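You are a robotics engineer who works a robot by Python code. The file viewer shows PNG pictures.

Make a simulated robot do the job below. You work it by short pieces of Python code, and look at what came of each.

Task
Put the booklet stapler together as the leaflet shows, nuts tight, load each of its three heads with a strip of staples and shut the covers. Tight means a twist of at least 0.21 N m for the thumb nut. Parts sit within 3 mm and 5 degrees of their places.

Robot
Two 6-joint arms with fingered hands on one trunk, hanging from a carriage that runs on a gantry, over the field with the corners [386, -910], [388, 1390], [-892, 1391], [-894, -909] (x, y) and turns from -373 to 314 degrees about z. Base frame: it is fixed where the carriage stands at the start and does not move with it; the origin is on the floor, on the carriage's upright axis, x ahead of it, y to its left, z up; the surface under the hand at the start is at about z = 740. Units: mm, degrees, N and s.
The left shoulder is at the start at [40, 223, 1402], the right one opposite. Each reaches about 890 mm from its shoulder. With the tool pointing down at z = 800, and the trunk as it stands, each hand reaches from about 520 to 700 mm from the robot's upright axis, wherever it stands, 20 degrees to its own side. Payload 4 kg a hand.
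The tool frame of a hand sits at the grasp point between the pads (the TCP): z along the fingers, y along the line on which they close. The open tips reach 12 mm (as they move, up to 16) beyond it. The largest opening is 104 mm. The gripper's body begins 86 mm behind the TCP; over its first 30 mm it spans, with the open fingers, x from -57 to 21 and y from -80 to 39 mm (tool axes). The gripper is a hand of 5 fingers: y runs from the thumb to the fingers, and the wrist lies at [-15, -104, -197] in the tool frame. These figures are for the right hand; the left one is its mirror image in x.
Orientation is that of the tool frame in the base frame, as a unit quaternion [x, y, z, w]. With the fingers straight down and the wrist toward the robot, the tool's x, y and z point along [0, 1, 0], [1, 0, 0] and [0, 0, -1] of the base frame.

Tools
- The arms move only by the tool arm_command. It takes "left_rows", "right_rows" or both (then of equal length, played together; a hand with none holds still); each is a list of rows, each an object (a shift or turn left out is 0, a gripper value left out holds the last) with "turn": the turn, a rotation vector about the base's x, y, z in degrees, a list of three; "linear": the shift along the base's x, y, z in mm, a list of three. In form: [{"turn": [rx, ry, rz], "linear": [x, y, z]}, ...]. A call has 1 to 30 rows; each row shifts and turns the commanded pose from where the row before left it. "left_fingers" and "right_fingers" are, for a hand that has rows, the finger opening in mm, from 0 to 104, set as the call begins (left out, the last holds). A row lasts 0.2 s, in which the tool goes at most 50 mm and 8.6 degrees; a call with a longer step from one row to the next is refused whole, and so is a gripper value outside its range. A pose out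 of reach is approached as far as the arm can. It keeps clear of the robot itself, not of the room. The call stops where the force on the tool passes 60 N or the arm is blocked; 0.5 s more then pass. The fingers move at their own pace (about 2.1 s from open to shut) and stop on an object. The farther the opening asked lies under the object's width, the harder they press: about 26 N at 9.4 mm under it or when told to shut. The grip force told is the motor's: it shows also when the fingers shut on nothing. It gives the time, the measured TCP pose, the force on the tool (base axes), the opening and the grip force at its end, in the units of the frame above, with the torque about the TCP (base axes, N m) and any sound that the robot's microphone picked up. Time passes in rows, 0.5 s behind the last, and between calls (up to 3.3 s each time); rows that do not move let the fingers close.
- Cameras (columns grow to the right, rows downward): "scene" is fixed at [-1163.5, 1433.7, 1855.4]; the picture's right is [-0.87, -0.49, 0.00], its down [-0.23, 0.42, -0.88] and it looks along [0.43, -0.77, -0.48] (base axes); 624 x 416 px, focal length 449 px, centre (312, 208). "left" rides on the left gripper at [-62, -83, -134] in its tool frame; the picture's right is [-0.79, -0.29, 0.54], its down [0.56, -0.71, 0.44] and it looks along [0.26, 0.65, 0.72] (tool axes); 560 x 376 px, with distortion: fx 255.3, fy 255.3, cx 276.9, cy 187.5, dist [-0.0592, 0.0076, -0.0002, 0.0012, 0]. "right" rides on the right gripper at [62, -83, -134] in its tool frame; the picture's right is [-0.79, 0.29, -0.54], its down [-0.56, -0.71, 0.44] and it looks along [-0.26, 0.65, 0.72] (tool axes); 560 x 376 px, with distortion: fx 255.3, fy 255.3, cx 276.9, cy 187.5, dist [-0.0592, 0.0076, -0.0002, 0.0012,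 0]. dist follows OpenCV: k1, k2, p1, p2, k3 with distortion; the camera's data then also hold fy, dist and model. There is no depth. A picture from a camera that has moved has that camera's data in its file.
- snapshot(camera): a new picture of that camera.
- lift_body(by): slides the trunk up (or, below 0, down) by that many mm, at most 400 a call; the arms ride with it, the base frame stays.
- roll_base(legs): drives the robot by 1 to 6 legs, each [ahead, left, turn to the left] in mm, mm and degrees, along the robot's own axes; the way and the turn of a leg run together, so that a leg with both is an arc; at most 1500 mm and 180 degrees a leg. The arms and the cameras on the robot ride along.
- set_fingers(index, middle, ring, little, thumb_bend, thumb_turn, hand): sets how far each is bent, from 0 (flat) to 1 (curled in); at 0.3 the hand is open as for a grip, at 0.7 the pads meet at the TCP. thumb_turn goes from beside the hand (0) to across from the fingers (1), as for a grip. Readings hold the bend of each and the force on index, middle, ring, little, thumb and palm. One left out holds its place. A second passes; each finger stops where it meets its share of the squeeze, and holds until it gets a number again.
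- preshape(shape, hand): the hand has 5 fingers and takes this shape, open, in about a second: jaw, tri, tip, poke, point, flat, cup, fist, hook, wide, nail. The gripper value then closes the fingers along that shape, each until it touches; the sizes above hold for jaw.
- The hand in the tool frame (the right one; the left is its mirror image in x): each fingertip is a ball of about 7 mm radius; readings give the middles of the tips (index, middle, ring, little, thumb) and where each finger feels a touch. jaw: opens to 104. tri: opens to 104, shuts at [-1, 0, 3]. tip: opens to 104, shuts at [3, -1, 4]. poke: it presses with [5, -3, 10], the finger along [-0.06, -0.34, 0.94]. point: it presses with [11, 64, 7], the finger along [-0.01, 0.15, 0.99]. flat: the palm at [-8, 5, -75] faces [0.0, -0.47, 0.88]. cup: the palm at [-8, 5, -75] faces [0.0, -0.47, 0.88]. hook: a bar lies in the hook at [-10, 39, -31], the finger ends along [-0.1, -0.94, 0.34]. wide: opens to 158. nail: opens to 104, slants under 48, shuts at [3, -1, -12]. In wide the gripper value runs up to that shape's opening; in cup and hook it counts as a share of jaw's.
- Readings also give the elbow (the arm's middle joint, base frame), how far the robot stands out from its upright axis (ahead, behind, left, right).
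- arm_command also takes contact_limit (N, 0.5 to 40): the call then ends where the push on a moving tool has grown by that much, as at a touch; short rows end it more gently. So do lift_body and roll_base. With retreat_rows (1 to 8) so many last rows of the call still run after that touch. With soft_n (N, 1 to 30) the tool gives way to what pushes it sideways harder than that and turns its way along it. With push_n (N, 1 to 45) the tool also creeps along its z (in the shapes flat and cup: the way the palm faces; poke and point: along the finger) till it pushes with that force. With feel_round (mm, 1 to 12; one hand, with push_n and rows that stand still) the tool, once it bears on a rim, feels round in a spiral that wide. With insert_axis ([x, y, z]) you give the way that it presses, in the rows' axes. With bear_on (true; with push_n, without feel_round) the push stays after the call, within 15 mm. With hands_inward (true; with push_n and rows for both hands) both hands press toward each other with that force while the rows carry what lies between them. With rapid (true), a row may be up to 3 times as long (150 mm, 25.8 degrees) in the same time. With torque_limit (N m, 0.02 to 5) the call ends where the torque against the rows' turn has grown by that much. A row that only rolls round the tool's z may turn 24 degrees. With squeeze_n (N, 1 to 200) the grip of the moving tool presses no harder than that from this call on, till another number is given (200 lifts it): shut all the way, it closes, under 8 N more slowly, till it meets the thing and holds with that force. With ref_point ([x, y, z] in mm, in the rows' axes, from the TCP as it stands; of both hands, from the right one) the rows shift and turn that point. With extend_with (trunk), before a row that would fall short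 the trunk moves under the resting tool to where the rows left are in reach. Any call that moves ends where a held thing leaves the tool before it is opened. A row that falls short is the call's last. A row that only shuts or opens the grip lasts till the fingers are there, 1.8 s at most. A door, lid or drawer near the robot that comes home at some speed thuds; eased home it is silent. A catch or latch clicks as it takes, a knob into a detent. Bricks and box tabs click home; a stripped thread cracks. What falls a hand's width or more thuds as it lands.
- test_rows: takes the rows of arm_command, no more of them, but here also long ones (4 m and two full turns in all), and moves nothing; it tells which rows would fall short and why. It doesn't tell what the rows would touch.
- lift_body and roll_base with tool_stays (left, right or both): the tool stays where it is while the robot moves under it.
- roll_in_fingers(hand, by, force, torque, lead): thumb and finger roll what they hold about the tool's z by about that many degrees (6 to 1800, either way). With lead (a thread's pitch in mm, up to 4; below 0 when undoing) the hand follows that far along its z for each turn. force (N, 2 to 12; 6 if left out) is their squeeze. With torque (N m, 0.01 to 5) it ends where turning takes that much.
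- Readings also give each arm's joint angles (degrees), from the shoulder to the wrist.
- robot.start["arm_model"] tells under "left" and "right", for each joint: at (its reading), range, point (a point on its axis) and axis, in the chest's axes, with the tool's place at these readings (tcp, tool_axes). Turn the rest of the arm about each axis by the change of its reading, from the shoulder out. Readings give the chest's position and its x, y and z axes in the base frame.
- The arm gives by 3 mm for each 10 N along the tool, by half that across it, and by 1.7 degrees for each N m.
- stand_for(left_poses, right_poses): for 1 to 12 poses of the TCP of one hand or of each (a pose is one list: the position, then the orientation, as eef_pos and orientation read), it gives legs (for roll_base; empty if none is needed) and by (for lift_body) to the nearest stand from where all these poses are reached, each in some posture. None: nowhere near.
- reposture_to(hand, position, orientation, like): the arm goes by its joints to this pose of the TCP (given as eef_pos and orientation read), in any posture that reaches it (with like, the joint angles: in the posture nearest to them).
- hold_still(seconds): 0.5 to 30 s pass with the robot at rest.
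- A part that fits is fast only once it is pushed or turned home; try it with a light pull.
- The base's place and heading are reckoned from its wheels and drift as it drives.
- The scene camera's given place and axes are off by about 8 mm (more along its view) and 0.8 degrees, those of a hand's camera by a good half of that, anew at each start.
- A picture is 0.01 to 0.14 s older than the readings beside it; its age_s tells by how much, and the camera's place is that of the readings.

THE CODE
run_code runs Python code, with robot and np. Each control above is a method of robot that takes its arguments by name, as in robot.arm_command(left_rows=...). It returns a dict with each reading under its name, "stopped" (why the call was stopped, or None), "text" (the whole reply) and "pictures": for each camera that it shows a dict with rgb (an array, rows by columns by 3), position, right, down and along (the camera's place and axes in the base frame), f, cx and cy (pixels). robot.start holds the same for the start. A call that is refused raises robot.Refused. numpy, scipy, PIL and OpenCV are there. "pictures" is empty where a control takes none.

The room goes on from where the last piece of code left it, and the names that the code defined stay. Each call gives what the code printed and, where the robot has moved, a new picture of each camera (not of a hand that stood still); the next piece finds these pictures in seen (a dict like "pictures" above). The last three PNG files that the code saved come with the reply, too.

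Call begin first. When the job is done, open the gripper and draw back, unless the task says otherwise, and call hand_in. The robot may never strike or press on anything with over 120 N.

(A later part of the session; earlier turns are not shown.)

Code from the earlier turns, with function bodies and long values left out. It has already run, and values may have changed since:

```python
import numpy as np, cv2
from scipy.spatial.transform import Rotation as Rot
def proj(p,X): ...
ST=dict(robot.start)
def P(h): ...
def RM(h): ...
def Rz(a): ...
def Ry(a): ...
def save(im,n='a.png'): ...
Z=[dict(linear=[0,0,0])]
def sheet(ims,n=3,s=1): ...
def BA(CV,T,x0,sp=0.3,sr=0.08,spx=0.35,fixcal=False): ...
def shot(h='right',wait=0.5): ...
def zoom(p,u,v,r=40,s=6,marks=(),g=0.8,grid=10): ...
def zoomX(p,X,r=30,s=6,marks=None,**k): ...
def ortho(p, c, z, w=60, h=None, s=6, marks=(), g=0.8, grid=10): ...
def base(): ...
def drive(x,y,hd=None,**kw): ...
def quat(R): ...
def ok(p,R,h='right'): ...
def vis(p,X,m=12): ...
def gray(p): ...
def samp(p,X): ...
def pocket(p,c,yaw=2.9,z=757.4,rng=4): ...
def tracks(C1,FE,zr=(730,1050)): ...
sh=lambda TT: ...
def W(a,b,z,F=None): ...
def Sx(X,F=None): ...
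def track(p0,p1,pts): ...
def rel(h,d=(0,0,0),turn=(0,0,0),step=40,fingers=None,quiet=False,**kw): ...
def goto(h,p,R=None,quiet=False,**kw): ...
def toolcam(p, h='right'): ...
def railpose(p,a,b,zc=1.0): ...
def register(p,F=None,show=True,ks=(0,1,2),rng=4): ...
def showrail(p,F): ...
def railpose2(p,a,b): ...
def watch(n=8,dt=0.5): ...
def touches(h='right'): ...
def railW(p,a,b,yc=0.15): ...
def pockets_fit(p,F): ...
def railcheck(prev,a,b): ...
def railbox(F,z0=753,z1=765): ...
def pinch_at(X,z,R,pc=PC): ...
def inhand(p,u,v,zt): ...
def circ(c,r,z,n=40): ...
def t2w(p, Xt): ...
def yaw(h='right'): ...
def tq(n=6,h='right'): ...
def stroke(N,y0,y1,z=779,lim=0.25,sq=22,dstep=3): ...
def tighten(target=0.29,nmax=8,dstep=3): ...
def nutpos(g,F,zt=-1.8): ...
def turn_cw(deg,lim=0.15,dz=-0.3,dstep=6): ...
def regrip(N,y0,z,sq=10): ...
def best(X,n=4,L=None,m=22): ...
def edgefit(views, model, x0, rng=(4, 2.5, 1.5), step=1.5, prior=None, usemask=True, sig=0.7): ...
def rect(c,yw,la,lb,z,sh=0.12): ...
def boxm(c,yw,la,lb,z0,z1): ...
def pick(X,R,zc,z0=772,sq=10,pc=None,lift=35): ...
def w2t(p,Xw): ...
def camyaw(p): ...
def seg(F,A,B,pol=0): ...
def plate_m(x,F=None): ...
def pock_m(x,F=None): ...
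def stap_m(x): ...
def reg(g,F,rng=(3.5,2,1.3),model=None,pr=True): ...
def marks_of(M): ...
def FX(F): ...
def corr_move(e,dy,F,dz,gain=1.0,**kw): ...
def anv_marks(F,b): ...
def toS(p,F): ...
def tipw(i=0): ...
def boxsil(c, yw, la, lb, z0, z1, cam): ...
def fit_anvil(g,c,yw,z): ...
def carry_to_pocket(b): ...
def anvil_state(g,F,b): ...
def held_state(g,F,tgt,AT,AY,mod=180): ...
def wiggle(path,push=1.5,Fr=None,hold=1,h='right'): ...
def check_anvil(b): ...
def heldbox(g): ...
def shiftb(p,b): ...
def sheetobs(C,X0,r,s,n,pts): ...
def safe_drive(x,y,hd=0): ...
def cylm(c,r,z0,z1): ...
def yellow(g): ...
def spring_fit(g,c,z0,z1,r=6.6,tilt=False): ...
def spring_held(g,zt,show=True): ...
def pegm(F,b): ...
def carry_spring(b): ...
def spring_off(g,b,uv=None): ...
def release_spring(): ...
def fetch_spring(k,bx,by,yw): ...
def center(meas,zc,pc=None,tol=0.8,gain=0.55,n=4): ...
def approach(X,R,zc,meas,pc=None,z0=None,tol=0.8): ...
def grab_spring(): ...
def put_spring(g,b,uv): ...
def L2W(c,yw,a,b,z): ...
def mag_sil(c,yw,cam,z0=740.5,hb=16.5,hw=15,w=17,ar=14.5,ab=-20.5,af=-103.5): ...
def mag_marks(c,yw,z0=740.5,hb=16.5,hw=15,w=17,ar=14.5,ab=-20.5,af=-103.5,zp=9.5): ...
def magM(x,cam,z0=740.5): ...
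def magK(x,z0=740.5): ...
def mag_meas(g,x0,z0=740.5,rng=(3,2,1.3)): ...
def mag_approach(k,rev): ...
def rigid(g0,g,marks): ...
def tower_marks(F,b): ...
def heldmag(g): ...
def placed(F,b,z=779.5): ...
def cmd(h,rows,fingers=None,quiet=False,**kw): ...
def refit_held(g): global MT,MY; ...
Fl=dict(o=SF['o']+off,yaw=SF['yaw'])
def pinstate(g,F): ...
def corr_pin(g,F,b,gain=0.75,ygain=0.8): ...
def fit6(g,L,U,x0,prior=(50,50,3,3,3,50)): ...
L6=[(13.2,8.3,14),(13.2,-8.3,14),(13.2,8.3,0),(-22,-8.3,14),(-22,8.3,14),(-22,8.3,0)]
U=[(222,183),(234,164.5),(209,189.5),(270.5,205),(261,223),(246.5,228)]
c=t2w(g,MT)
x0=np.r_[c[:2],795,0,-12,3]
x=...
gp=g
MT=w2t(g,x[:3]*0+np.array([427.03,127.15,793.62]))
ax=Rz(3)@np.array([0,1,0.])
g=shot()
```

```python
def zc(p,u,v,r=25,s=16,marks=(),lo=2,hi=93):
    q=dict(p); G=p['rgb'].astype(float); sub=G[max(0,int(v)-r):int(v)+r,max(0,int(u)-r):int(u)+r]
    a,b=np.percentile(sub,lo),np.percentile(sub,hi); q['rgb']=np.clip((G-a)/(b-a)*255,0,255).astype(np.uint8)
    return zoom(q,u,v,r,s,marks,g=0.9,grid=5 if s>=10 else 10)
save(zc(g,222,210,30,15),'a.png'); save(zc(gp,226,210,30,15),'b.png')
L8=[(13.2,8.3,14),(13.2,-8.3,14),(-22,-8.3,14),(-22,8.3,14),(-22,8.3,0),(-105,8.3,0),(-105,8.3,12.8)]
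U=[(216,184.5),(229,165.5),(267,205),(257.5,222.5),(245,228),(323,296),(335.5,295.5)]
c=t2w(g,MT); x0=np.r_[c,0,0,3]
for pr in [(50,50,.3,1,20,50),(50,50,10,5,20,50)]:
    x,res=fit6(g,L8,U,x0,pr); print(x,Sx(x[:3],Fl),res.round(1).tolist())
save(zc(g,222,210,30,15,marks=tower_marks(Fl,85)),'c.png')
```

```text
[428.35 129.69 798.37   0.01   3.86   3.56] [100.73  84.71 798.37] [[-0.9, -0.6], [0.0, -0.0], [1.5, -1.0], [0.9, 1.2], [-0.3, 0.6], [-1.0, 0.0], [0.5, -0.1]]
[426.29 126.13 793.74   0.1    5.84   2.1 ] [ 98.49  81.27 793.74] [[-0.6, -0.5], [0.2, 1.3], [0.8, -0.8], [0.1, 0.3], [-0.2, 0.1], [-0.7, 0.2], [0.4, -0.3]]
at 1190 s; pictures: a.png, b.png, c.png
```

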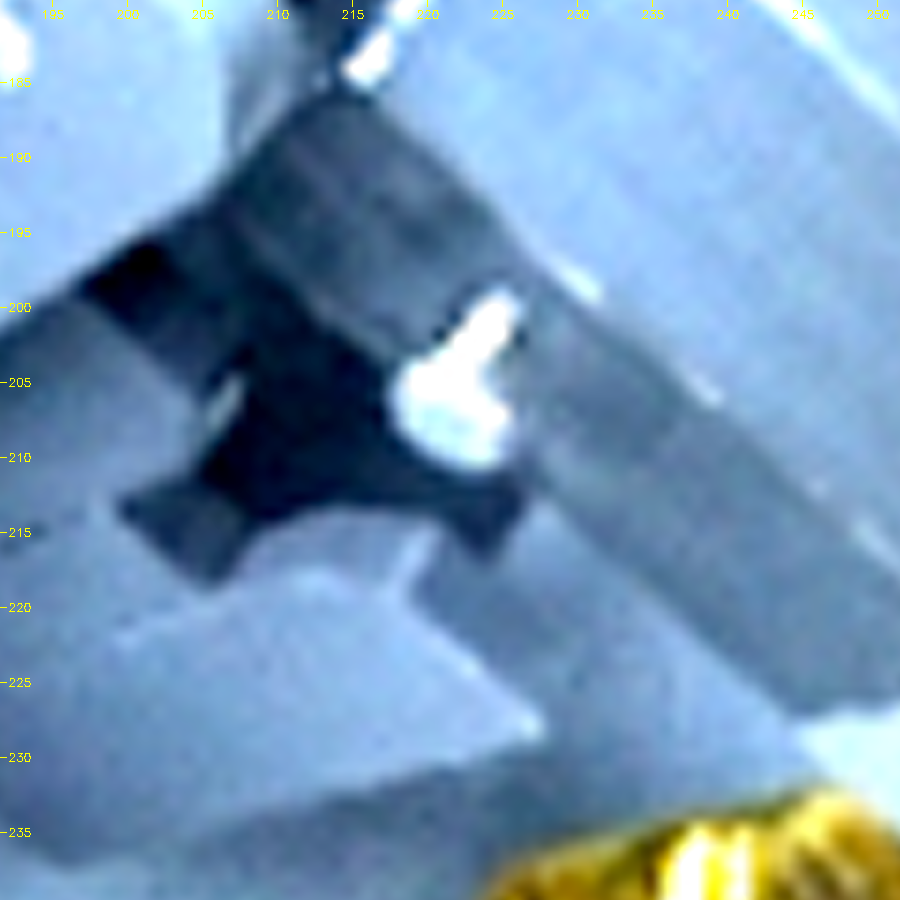

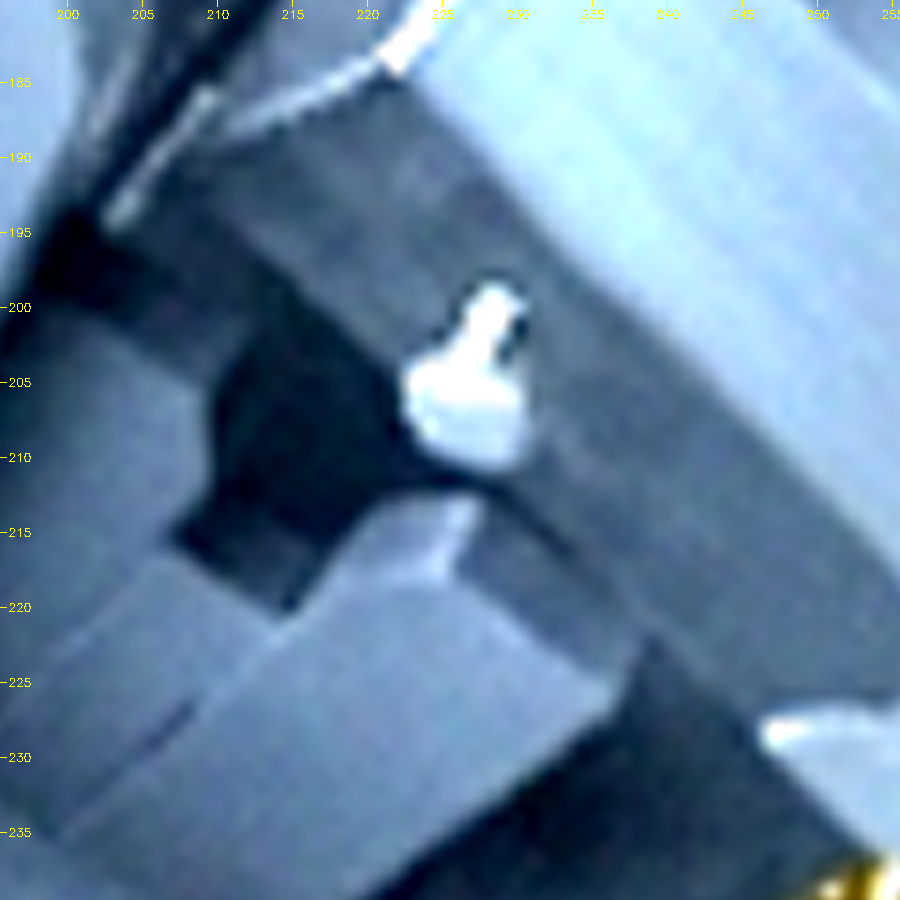

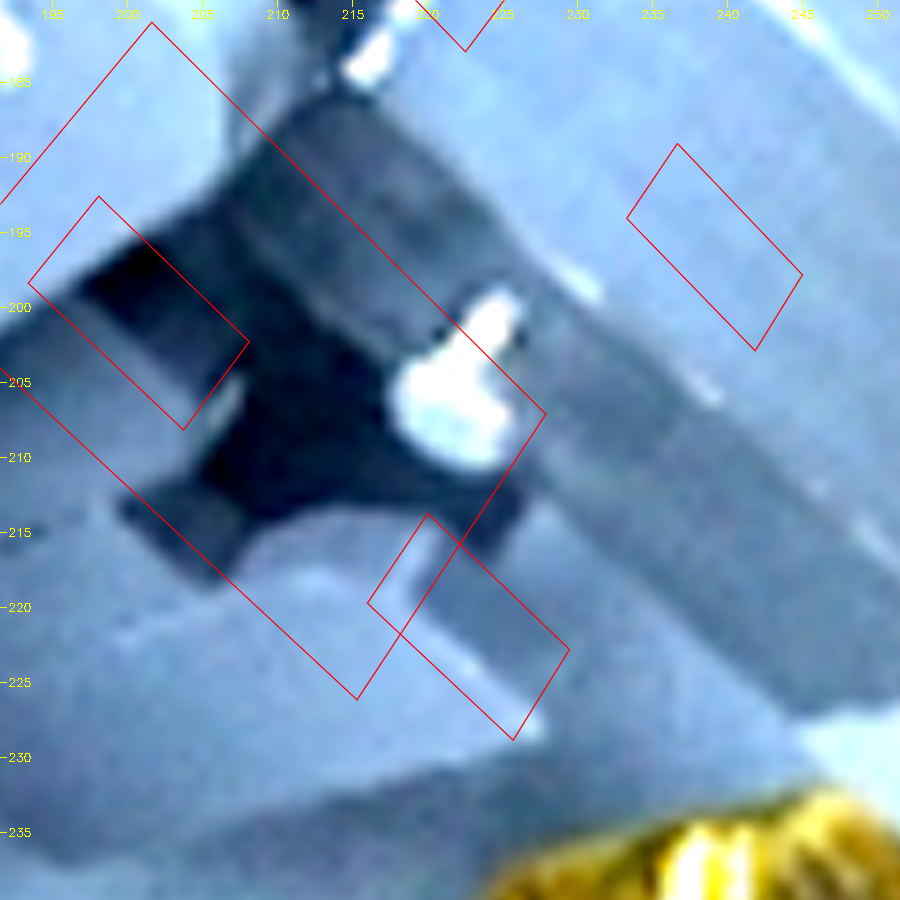

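```python
x,res=fit6(g,L8,U,np.r_[c[:2],802.2,0,3,3],(50,50,.3,1,20,50)); print(x,Sx(x[:3],Fl),res.round(1).tolist())
print('grip pt in tool',w2t(g,x[:3]+Rz(x[5])@Ry(x[4])@np.array([-44,0,9.5])))
MT=w2t(g,x[:3])
def hl(p,u,v,r=4):
    G=gray(p)[int(v)-r:int(v)+r+1,int(u)-r:int(u)+r+1].astype(float); w=np.clip(G-(G.max()+np.median(G))/2,0,None); yy,xx=np.mgrid[int(v)-r:int(v)+r+1,int(u)-r:int(u)+r+1]
    return np.array([(w*xx).sum(),(w*yy).sum()])/w.sum()
print(hl(g,222,205))
```

```text
[429.86 132.65 802.11   0.03   2.25   4.77] [102.39  87.59 802.11] [[-1.0, -0.3], [-0.0, -0.9], [2.2, -1.0], [1.8, 2.2], [-0.3, 1.2], [-1.3, -0.1], [0.6, 0.0]]
grip pt in tool [ 0.62 -2.88 -0.01]
[222.18 203.74]
at 1190 s; pictures: none, as the robot has not moved
```

```python
x,res=fit6(g,L8,U,np.r_[c[:2],800,0,3,3],(50,50,.3,1,20,50)); MT=w2t(g,x[:3]); print(Sx(x[:3],Fl),x)
cmd('right',[dict(linear=[-0.2,-0.4,-1],turn=(-ax*0.7).tolist())]*3+Z,ref_point=(RM('right')@MT).tolist())
g=shot(); print(Sx(t2w(g,MT),Fl),hl(g,222,205))
save(zc(g,222,210,30,15),'a.png')
```

```text
[101.42  85.92 799.93] [428.98 130.93 799.93   0.02   3.19   4.08]
right t=1191.0 p=[386.8 125.6 809.2] F=[-0.4, -0.4, -0.8] T=[-0.02, 0.04, 0.0] gap=13.0 gf=8.9 ff=[4.6, 4.7, 0.0, 0.1, 9.2, 0.0] stop=None right joints allow a turn about the tool's z of: [40.0, -170.0]
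[101.55  86.04 798.1 ] [222.2 203.6]
at 1191 s; pictures: scene, right, a.png
```

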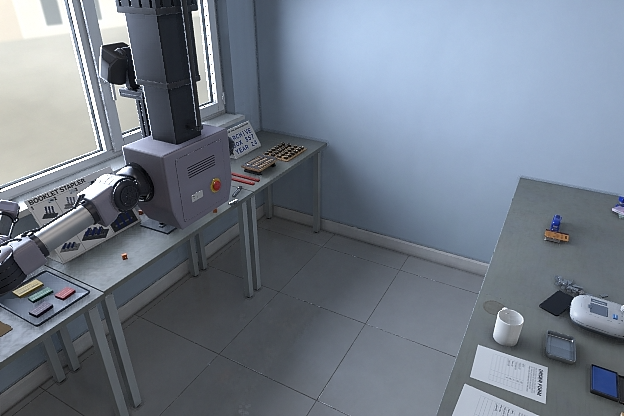

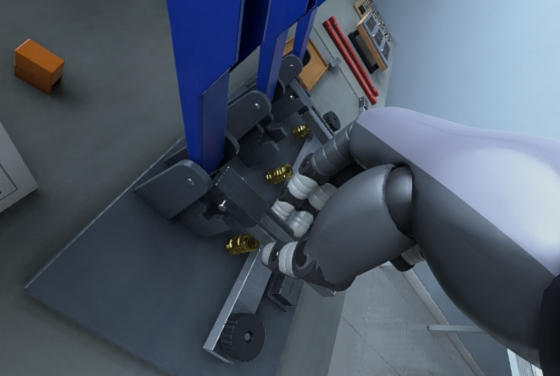

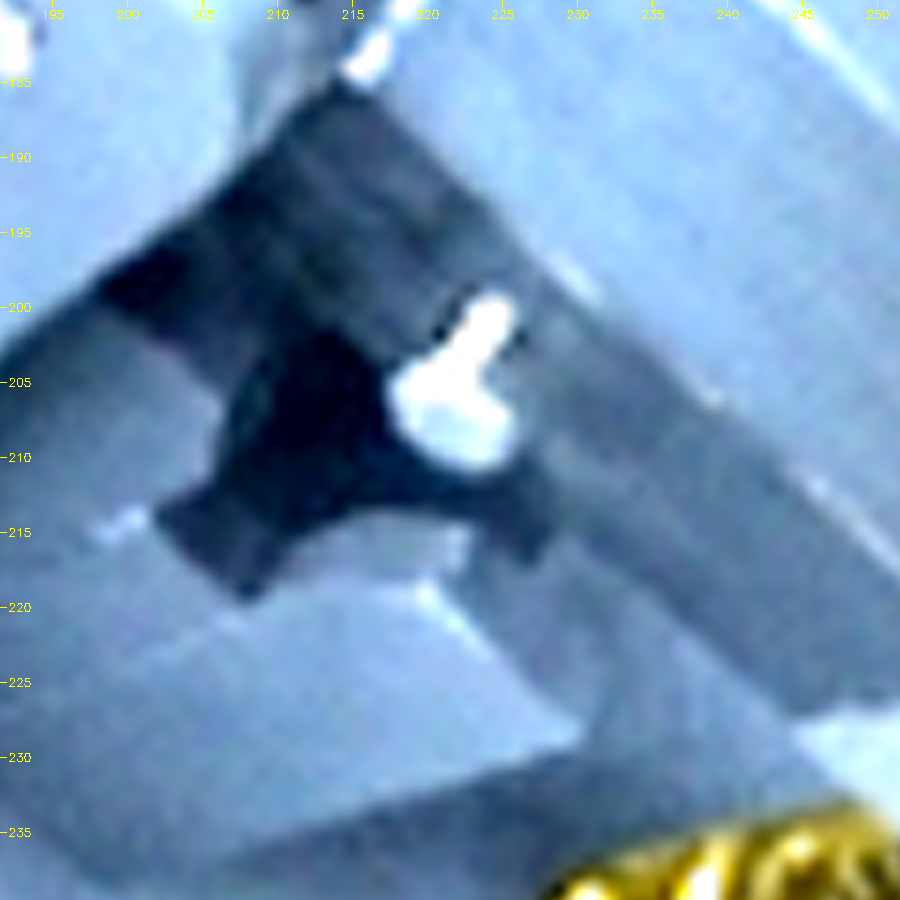

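```python
cmd('right',[dict(linear=[-0.1,-0.2,-1])]*3+Z)
g=shot(); print(Sx(t2w(g,MT),Fl),hl(g,222,205))
save(zc(g,222,210,30,15),'a.png')
```

```text
right t=1192.4 p=[385.2 123.5 806.8] F=[0.1, 0.4, -1.0] T=[-0.01, 0.03, -0.02] gap=13.0 gf=9.2 ff=[4.6, 4.6, 0.1, 0.0, 9.2, 0.1] stop=None right joints allow a turn about the tool's z of: [40.0, -170.0]
[102.34  84.13 795.37] [223.13 205.72]
at 1193 s; pictures: scene, right, a.png
```

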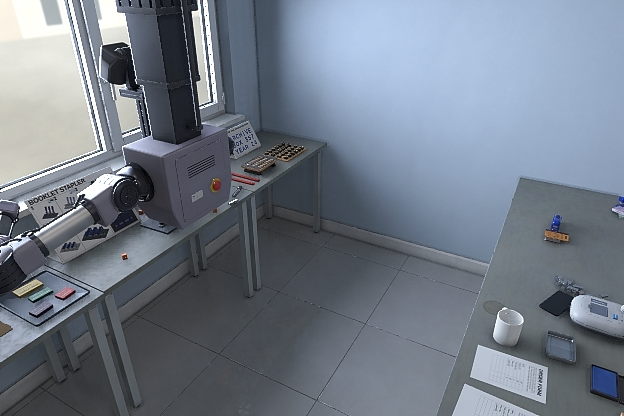

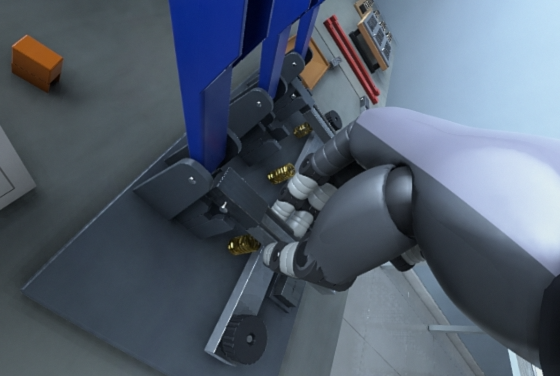

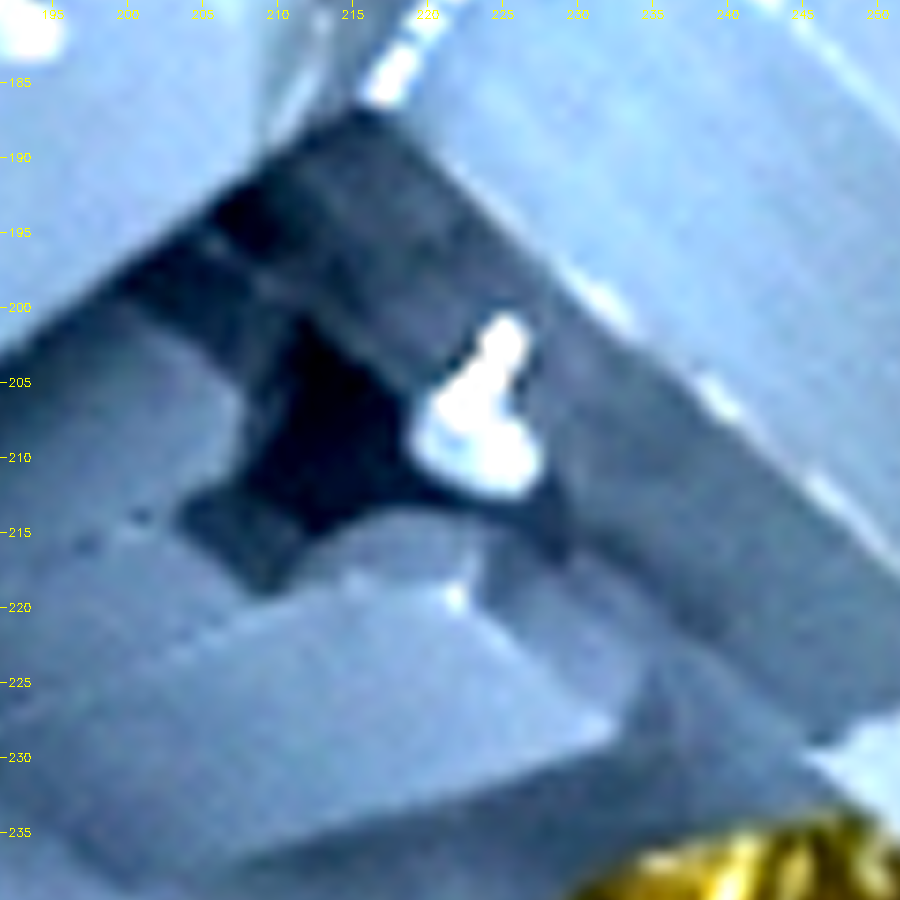

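```python
cmd('right',[dict(linear=[0,0.05,-1])]*4+Z)
g=shot(); print(Sx(t2w(g,MT),Fl),hl(g,223,205))
save(zc(g,222,210,30,15),'a.png')
```

```text
right t=1194.0 p=[385.6 124.1 802.5] F=[-1.2, -0.4, 0.0] T=[0.01, -0.07, -0.01] gap=12.8 gf=9.1 ff=[4.9, 4.1, 0.0, 0.0, 9.0, 0.1] stop=None right joints allow a turn about the tool's z of: [40.0, -160.0]
[101.3   83.7  790.28] [226.74 205.35]
at 1195 s; pictures: scene, right, a.png
```

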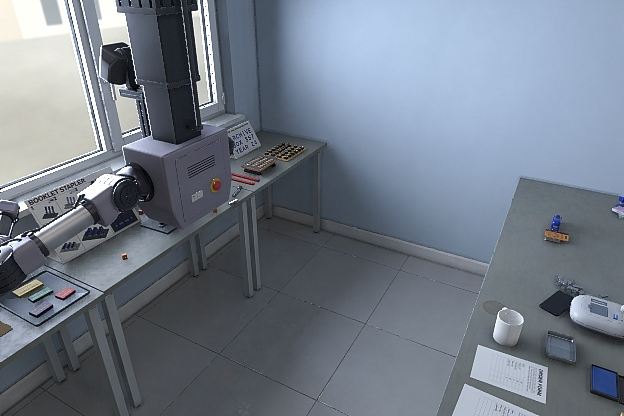

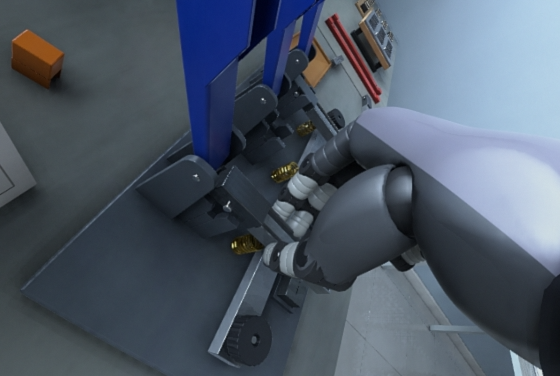

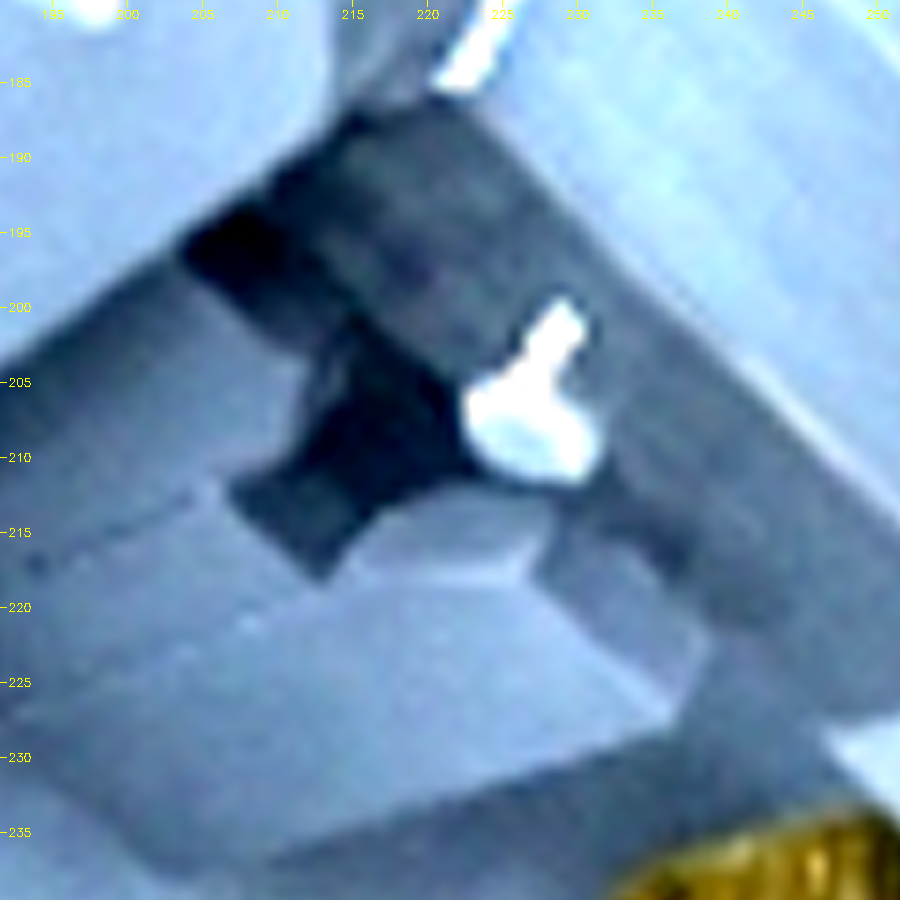

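```python
cmd('right',[dict(linear=[-0.25,0.45,0])]*2+Z)
g=shot(); print(Sx(t2w(g,MT),Fl),hl(g,226,205)); save(zc(g,222,210,30,15),'a.png')
cmd('right',[dict(linear=[0,0,-1])]*2+Z)
g=shot(); print(Sx(t2w(g,MT),Fl),hl(g,226,205)); save(zc(g,222,210,30,15),'b.png')
```

```text
right t=1195.4 p=[385.2 125.7 802.2] F=[0.1, -0.1, -0.1] T=[0.0, -0.04, 0.0] gap=12.8 gf=9.0 ff=[4.9, 3.8, 0.1, 0.0, 8.6, 0.1] stop=None right joints allow a turn about the tool's z of: [40.0, -170.0]
[100.73  86.56 790.87] [226.36 201.93]
right t=1196.7 p=[385.2 127.1 800.4] F=[-0.4, 0.1, 0.6] T=[-0.01, -0.07, -0.01] gap=12.3 gf=8.9 ff=[5.0, 4.0, 0.0, 0.0, 8.9, 0.0] stop=None right joints allow a turn about the tool's z of: [40.0, -160.0]
[100.58  85.79 789.01] [228.5  201.55]
at 1197 s; pictures: scene, a.png, b.png
```

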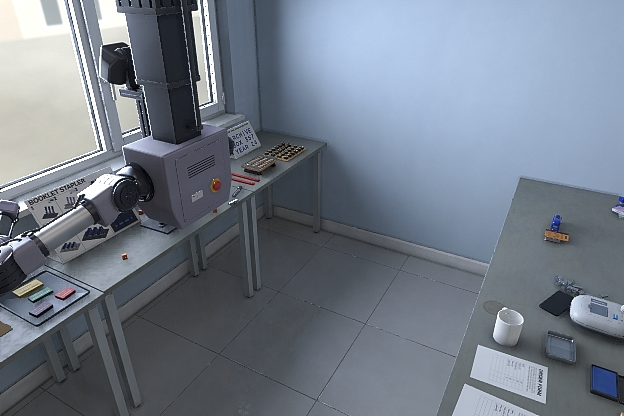

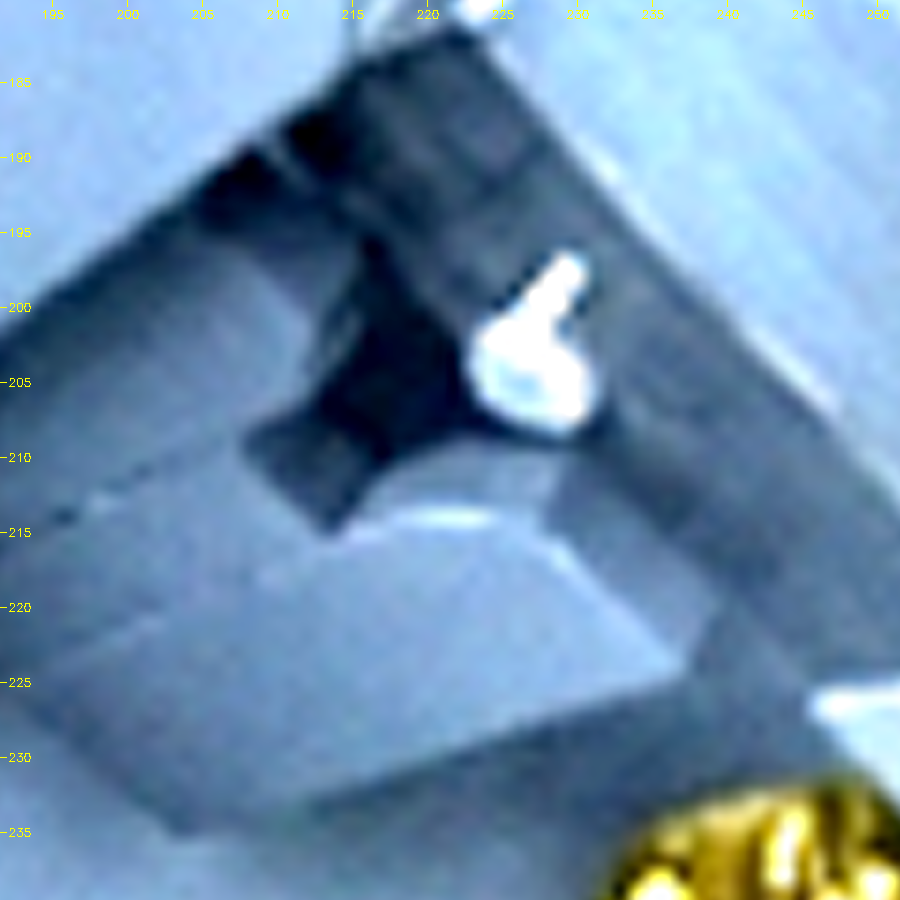

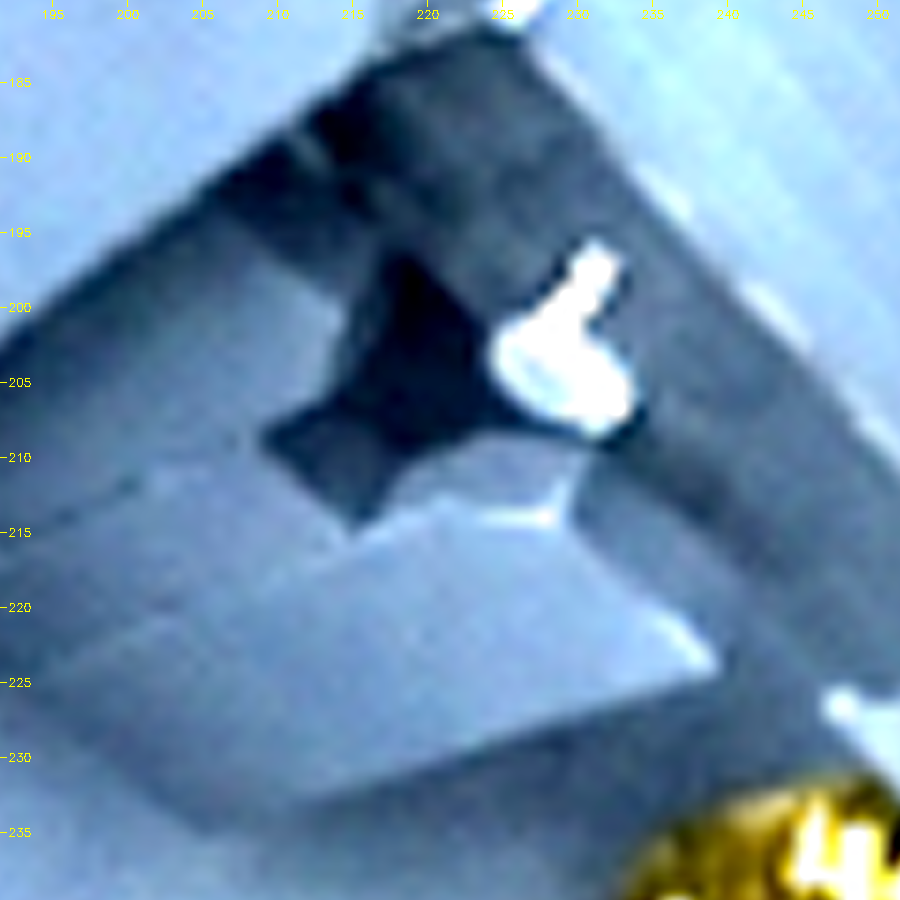

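```python
g_c=g
rel('right',[0,0,8],step=2)
g1=shot(); print(hl(g1,226,203))
rel('right',[-30,-1.5,0],step=6); cmd('right',Z*2,quiet=True)
g2=shot()
save(zc(g1,215,200,40,11),'a.png')
u,v=proj(g2,W(101,85,790,Fl)); save(zc(g2,u,v,40,11),'b.png'); save(zc(g2,u,v,40,11,marks=tower_marks(Fl,85)),'c.png')
```

```text
right t=1198.5 p=[386.2 125.3 808.5] F=[-1.1, 0.7, -0.8] T=[0.02, 0.0, 0.0] gap=12.4 gf=9.2 ff=[4.7, 4.4, 0.0, 0.0, 9.0, 0.0] stop=None right joints allow a turn about the tool's z of: [40.0, -170.0]
[223.87 204.3 ]
right t=1200.6 p=[354.2 124.7 808.5] F=[-0.7, -0.3, -0.8] T=[-0.02, -0.02, 0.04] gap=12.4 gf=8.5 ff=[4.2, 5.2, 0.0, 0.1, 9.3, 0.0] stop=None right joints allow a turn about the tool's z of: [60.0, -180.0]
at 1202 s; pictures: scene, right, a.png, b.png, c.png
```

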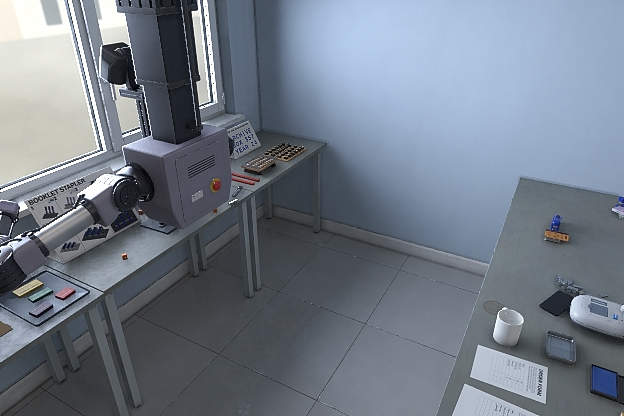

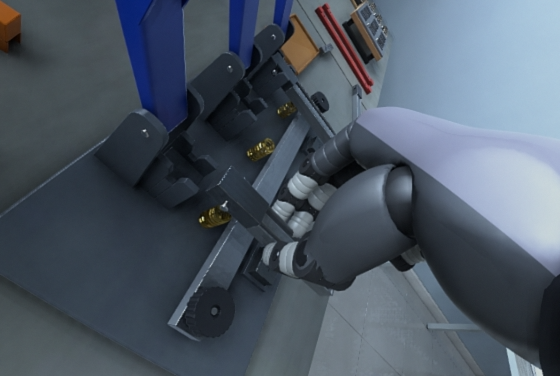

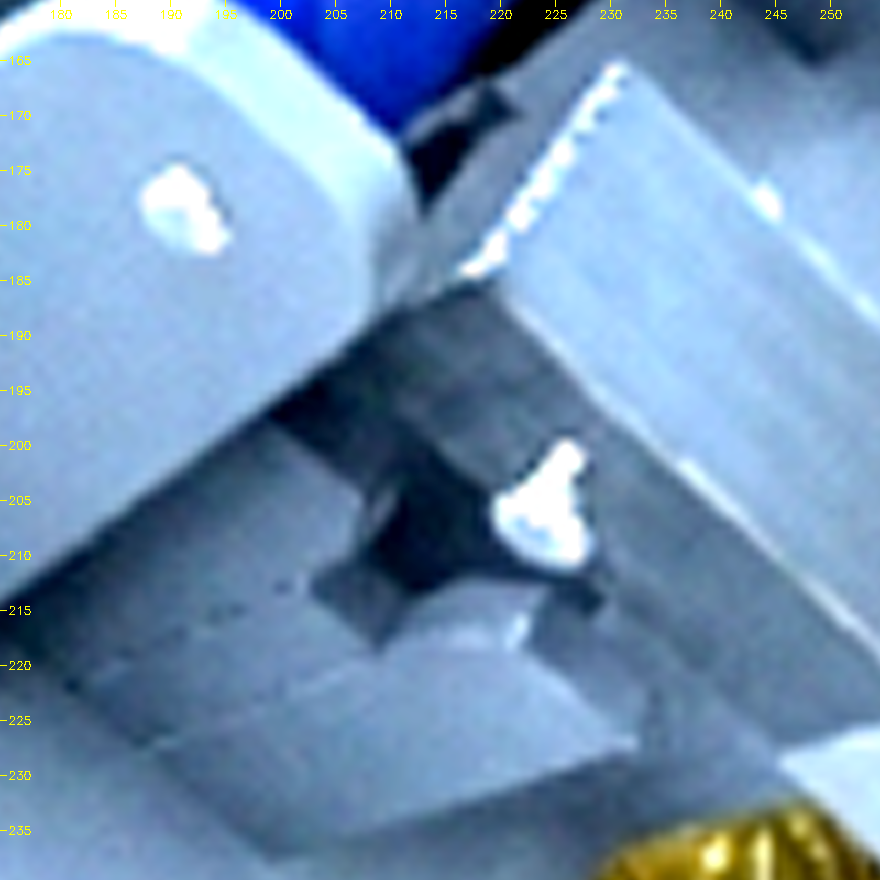

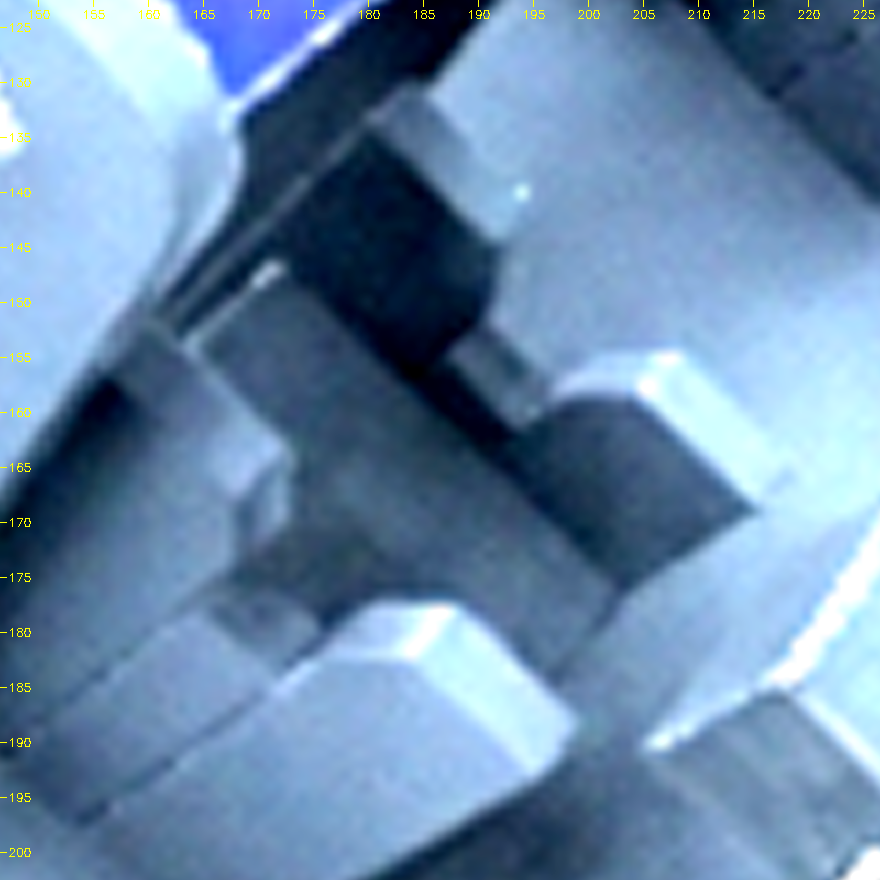

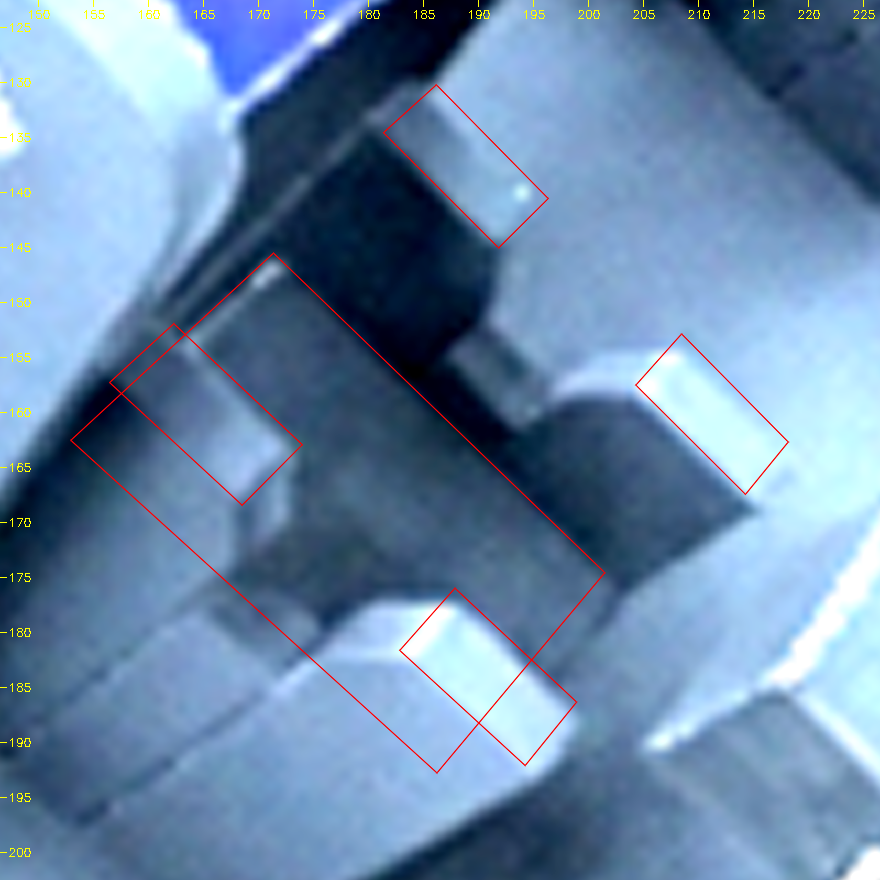

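```python
goto('right',[384.8,125.0,808.5],RM('right'),step=6)
g=shot(); print(hl(g,224,204)); save(zc(g,222,210,30,15),'a.png')
rel('right',[0,0,801.5-P('right')[2]],step=1)
cmd('right',Z*3)
g=shot(); print(hl(g,227,204)); save(zc(g,222,210,30,15),'b.png')
```

```text
right t=1204.1 p=[385.  125.2 807. ] F=[1.0, -0.1, 0.1] T=[-0.01, 0.0, -0.03] gap=12.6 gf=9.2 ff=[4.3, 4.7, 0.1, 0.0, 8.9, 0.0] stop=None err [ 0.2  0.2 -1.5] [0. 0. 0.] []
[223.75 202.41]
right t=1206.0 p=[384.7 123.6 803.8] F=[-0.4, -0.6, 0.7] T=[-0.03, -0.02, -0.01] gap=12.6 gf=9.3 ff=[4.7, 5.0, 0.0, 0.1, 9.4, 0.0] stop=None right joints allow a turn about the tool's z of: [40.0, -170.0]
right t=1206.6 p=[384.8 123.7 803.9] F=[-0.6, -0.2, 0.7] T=[0.01, -0.04, -0.02] gap=12.6 gf=9.3 ff=[4.7, 5.0, 0.0, 0.0, 9.3, 0.0] stop=None right joints allow a turn about the tool's z of: [40.0, -170.0]
[227.51 201.91]
at 1207 s; pictures: scene, right, a.png, b.png
```

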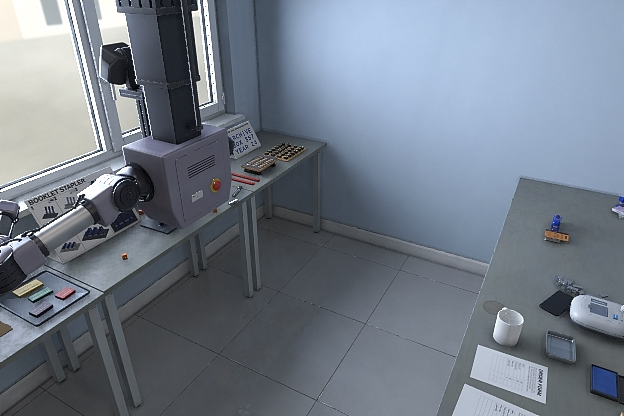

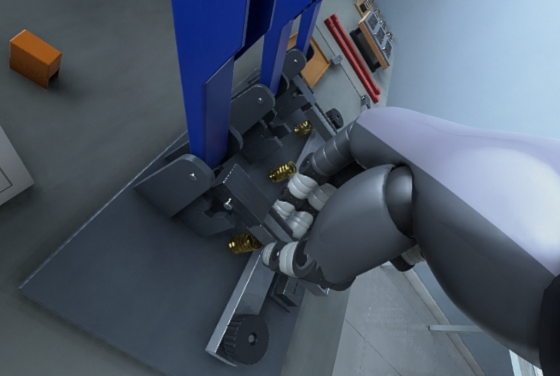

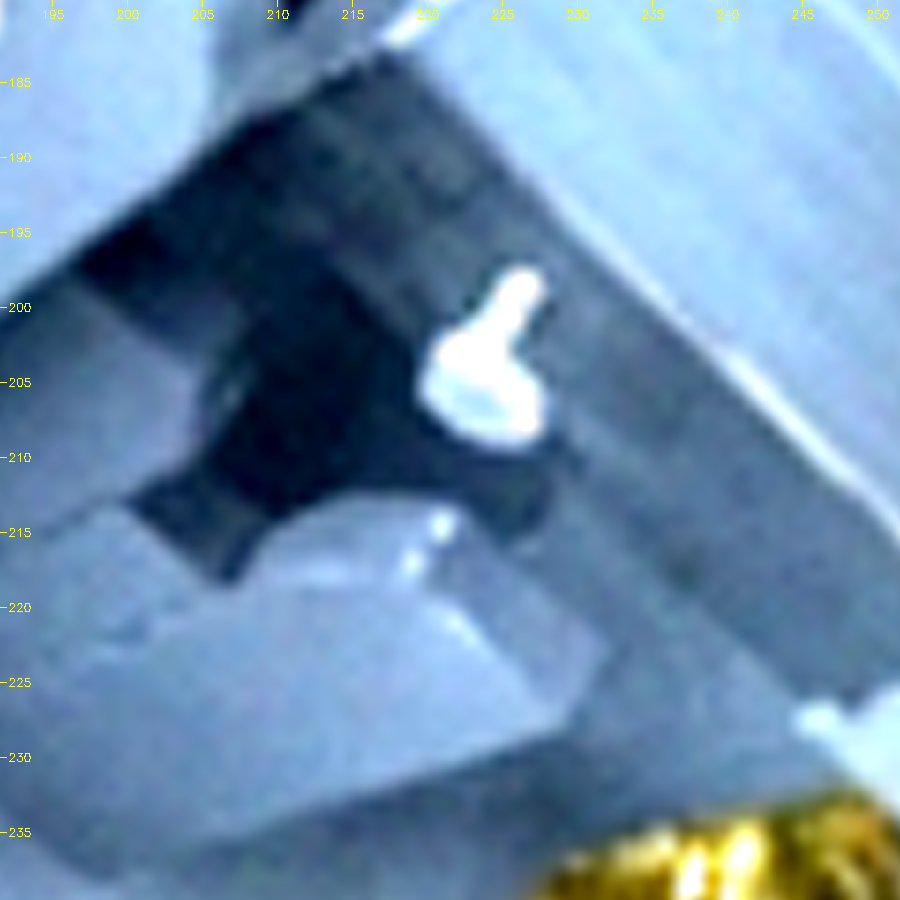

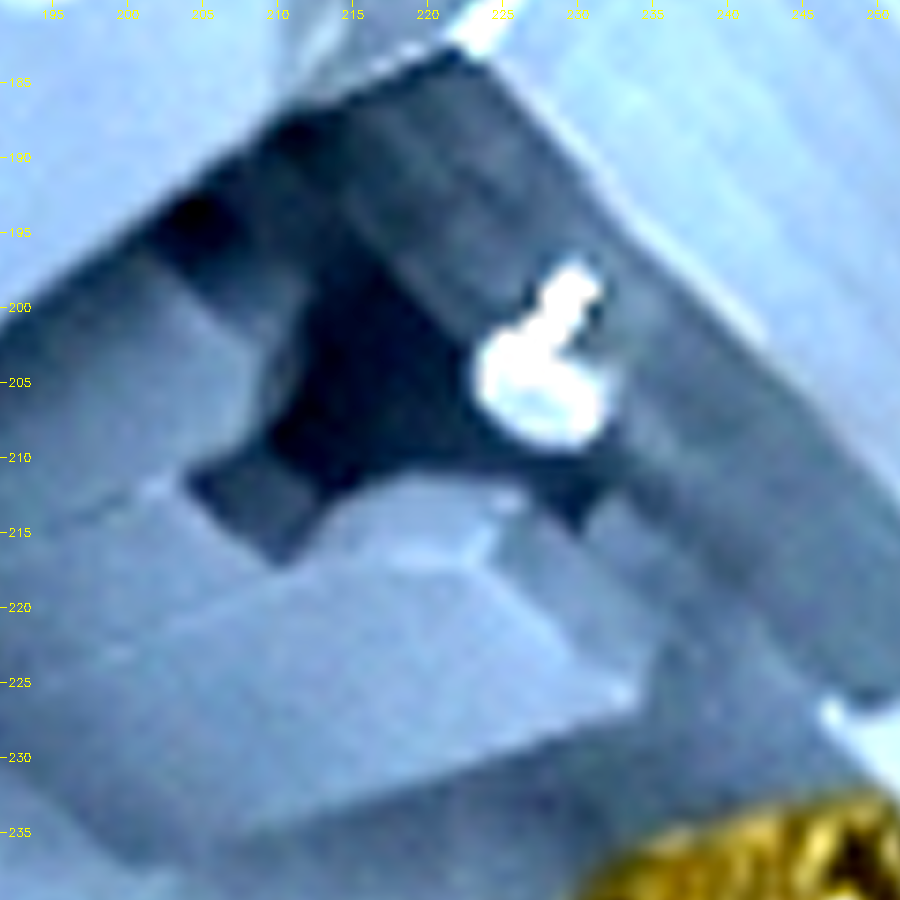

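```python
ims=[]; pu=np.array([227.5,202])
for i in range(6):
    cmd('right',[dict(linear=[-0.03,0.5,-0.1])]*2+Z,quiet=True)
    g=shot(); pu=hl(g,*pu,r=5); print(i,P('right'),ST['right'].get('torque') if isinstance(ST.get('right'),dict) else '',tq(),pu)
    ims.append(zc(g,224,208,25,7))
    if pu[0]<225: break
save(sheet(ims,3),'a.png')
```

```text
0 [385.6 125.9 802.2]  (array([0.  , 0.01, 0.  ]), array([-0.06,  0.07, -0.58])) [224.94 202.39]
at 1211 s; pictures: scene, a.png
```

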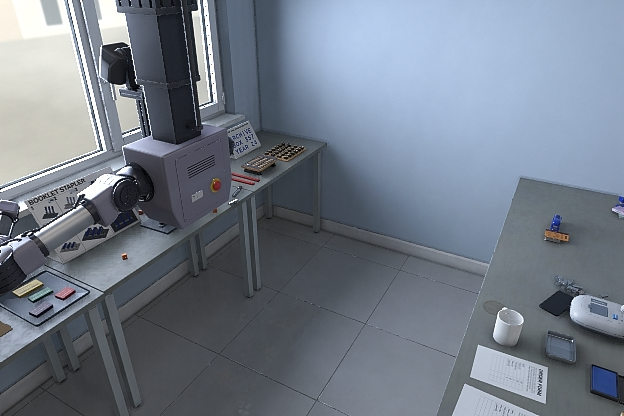

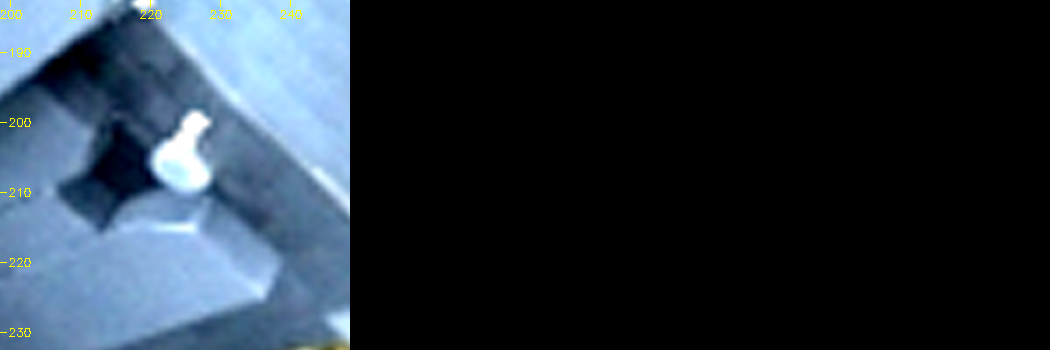

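```python
rel('right',[0,0,-5],step=0.8,contact_limit=2)
g=shot(); print(hl(g,225,203),tq()); save(zc(g,224,208,30,12),'a.png')
```

```text
right t=1213.0 p=[385.9 126.4 799.7] F=[0.4, 1.3, -1.2] T=[0.01, 0.0, 0.02] gap=12.1 gf=9.5 ff=[3.9, 5.2, 0.1, 0.0, 9.2, 0.1] stop=None right joints allow a turn about the tool's z of: [40.0, -160.0]
[223.64 203.3 ] (array([-0.  , -0.01, -0.02]), array([ 0.03, -0.17, -0.58]))
at 1217 s; pictures: scene, right, a.png
```

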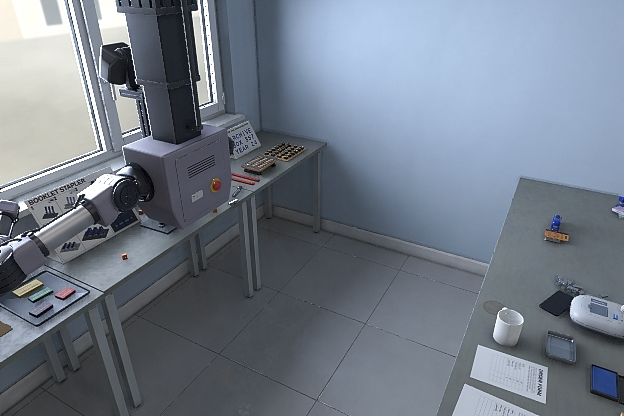

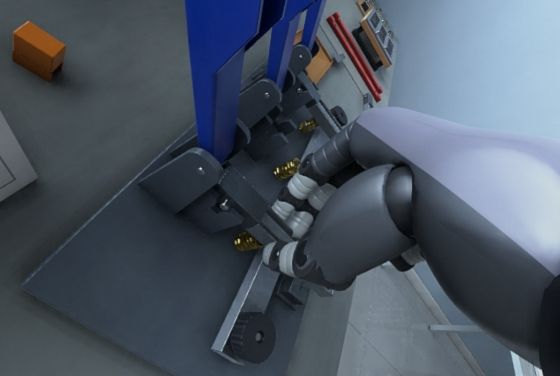

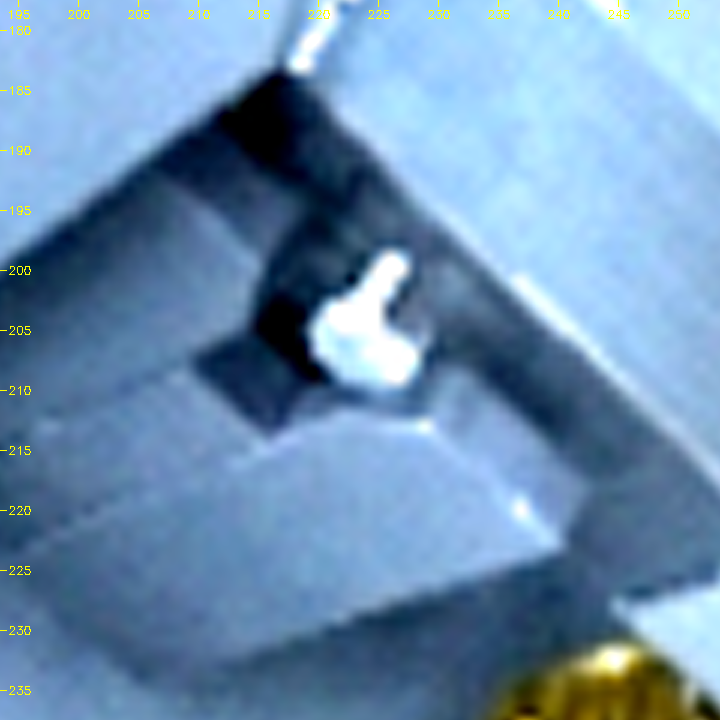

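```python
rel('right',[0,0,-12],step=0.8,contact_limit=2)
g=shot(); print(hl(g,225,203),tq()); save(zc(g,224,208,30,12),'a.png')
```

```text
right t=1219.3 p=[384.7 127.1 791.1] F=[-0.7, 0.0, 0.7] T=[-0.02, -0.01, 0.0] gap=12.1 gf=9.9 ff=[4.1, 5.3, 0.0, 0.0, 9.4, 0.0] stop=stopped in row 11 (right hand): the force on the tool changed by as much as was asked; the commanded pose now lies on the row's line, as far along as the tool got right joints allow a turn about the tool's z of: [30.0, -160.0] | stopped in row 11 (right hand): the force on the tool changed by as much as was asked; the commanded pose now lies on the row's line, as far along as the tool got
[223.61 202.27] (array([ 0.01,  0.01, -0.  ]), array([-0.07, -0.08,  0.63]))
at 1223 s; pictures: scene, right, a.png
```

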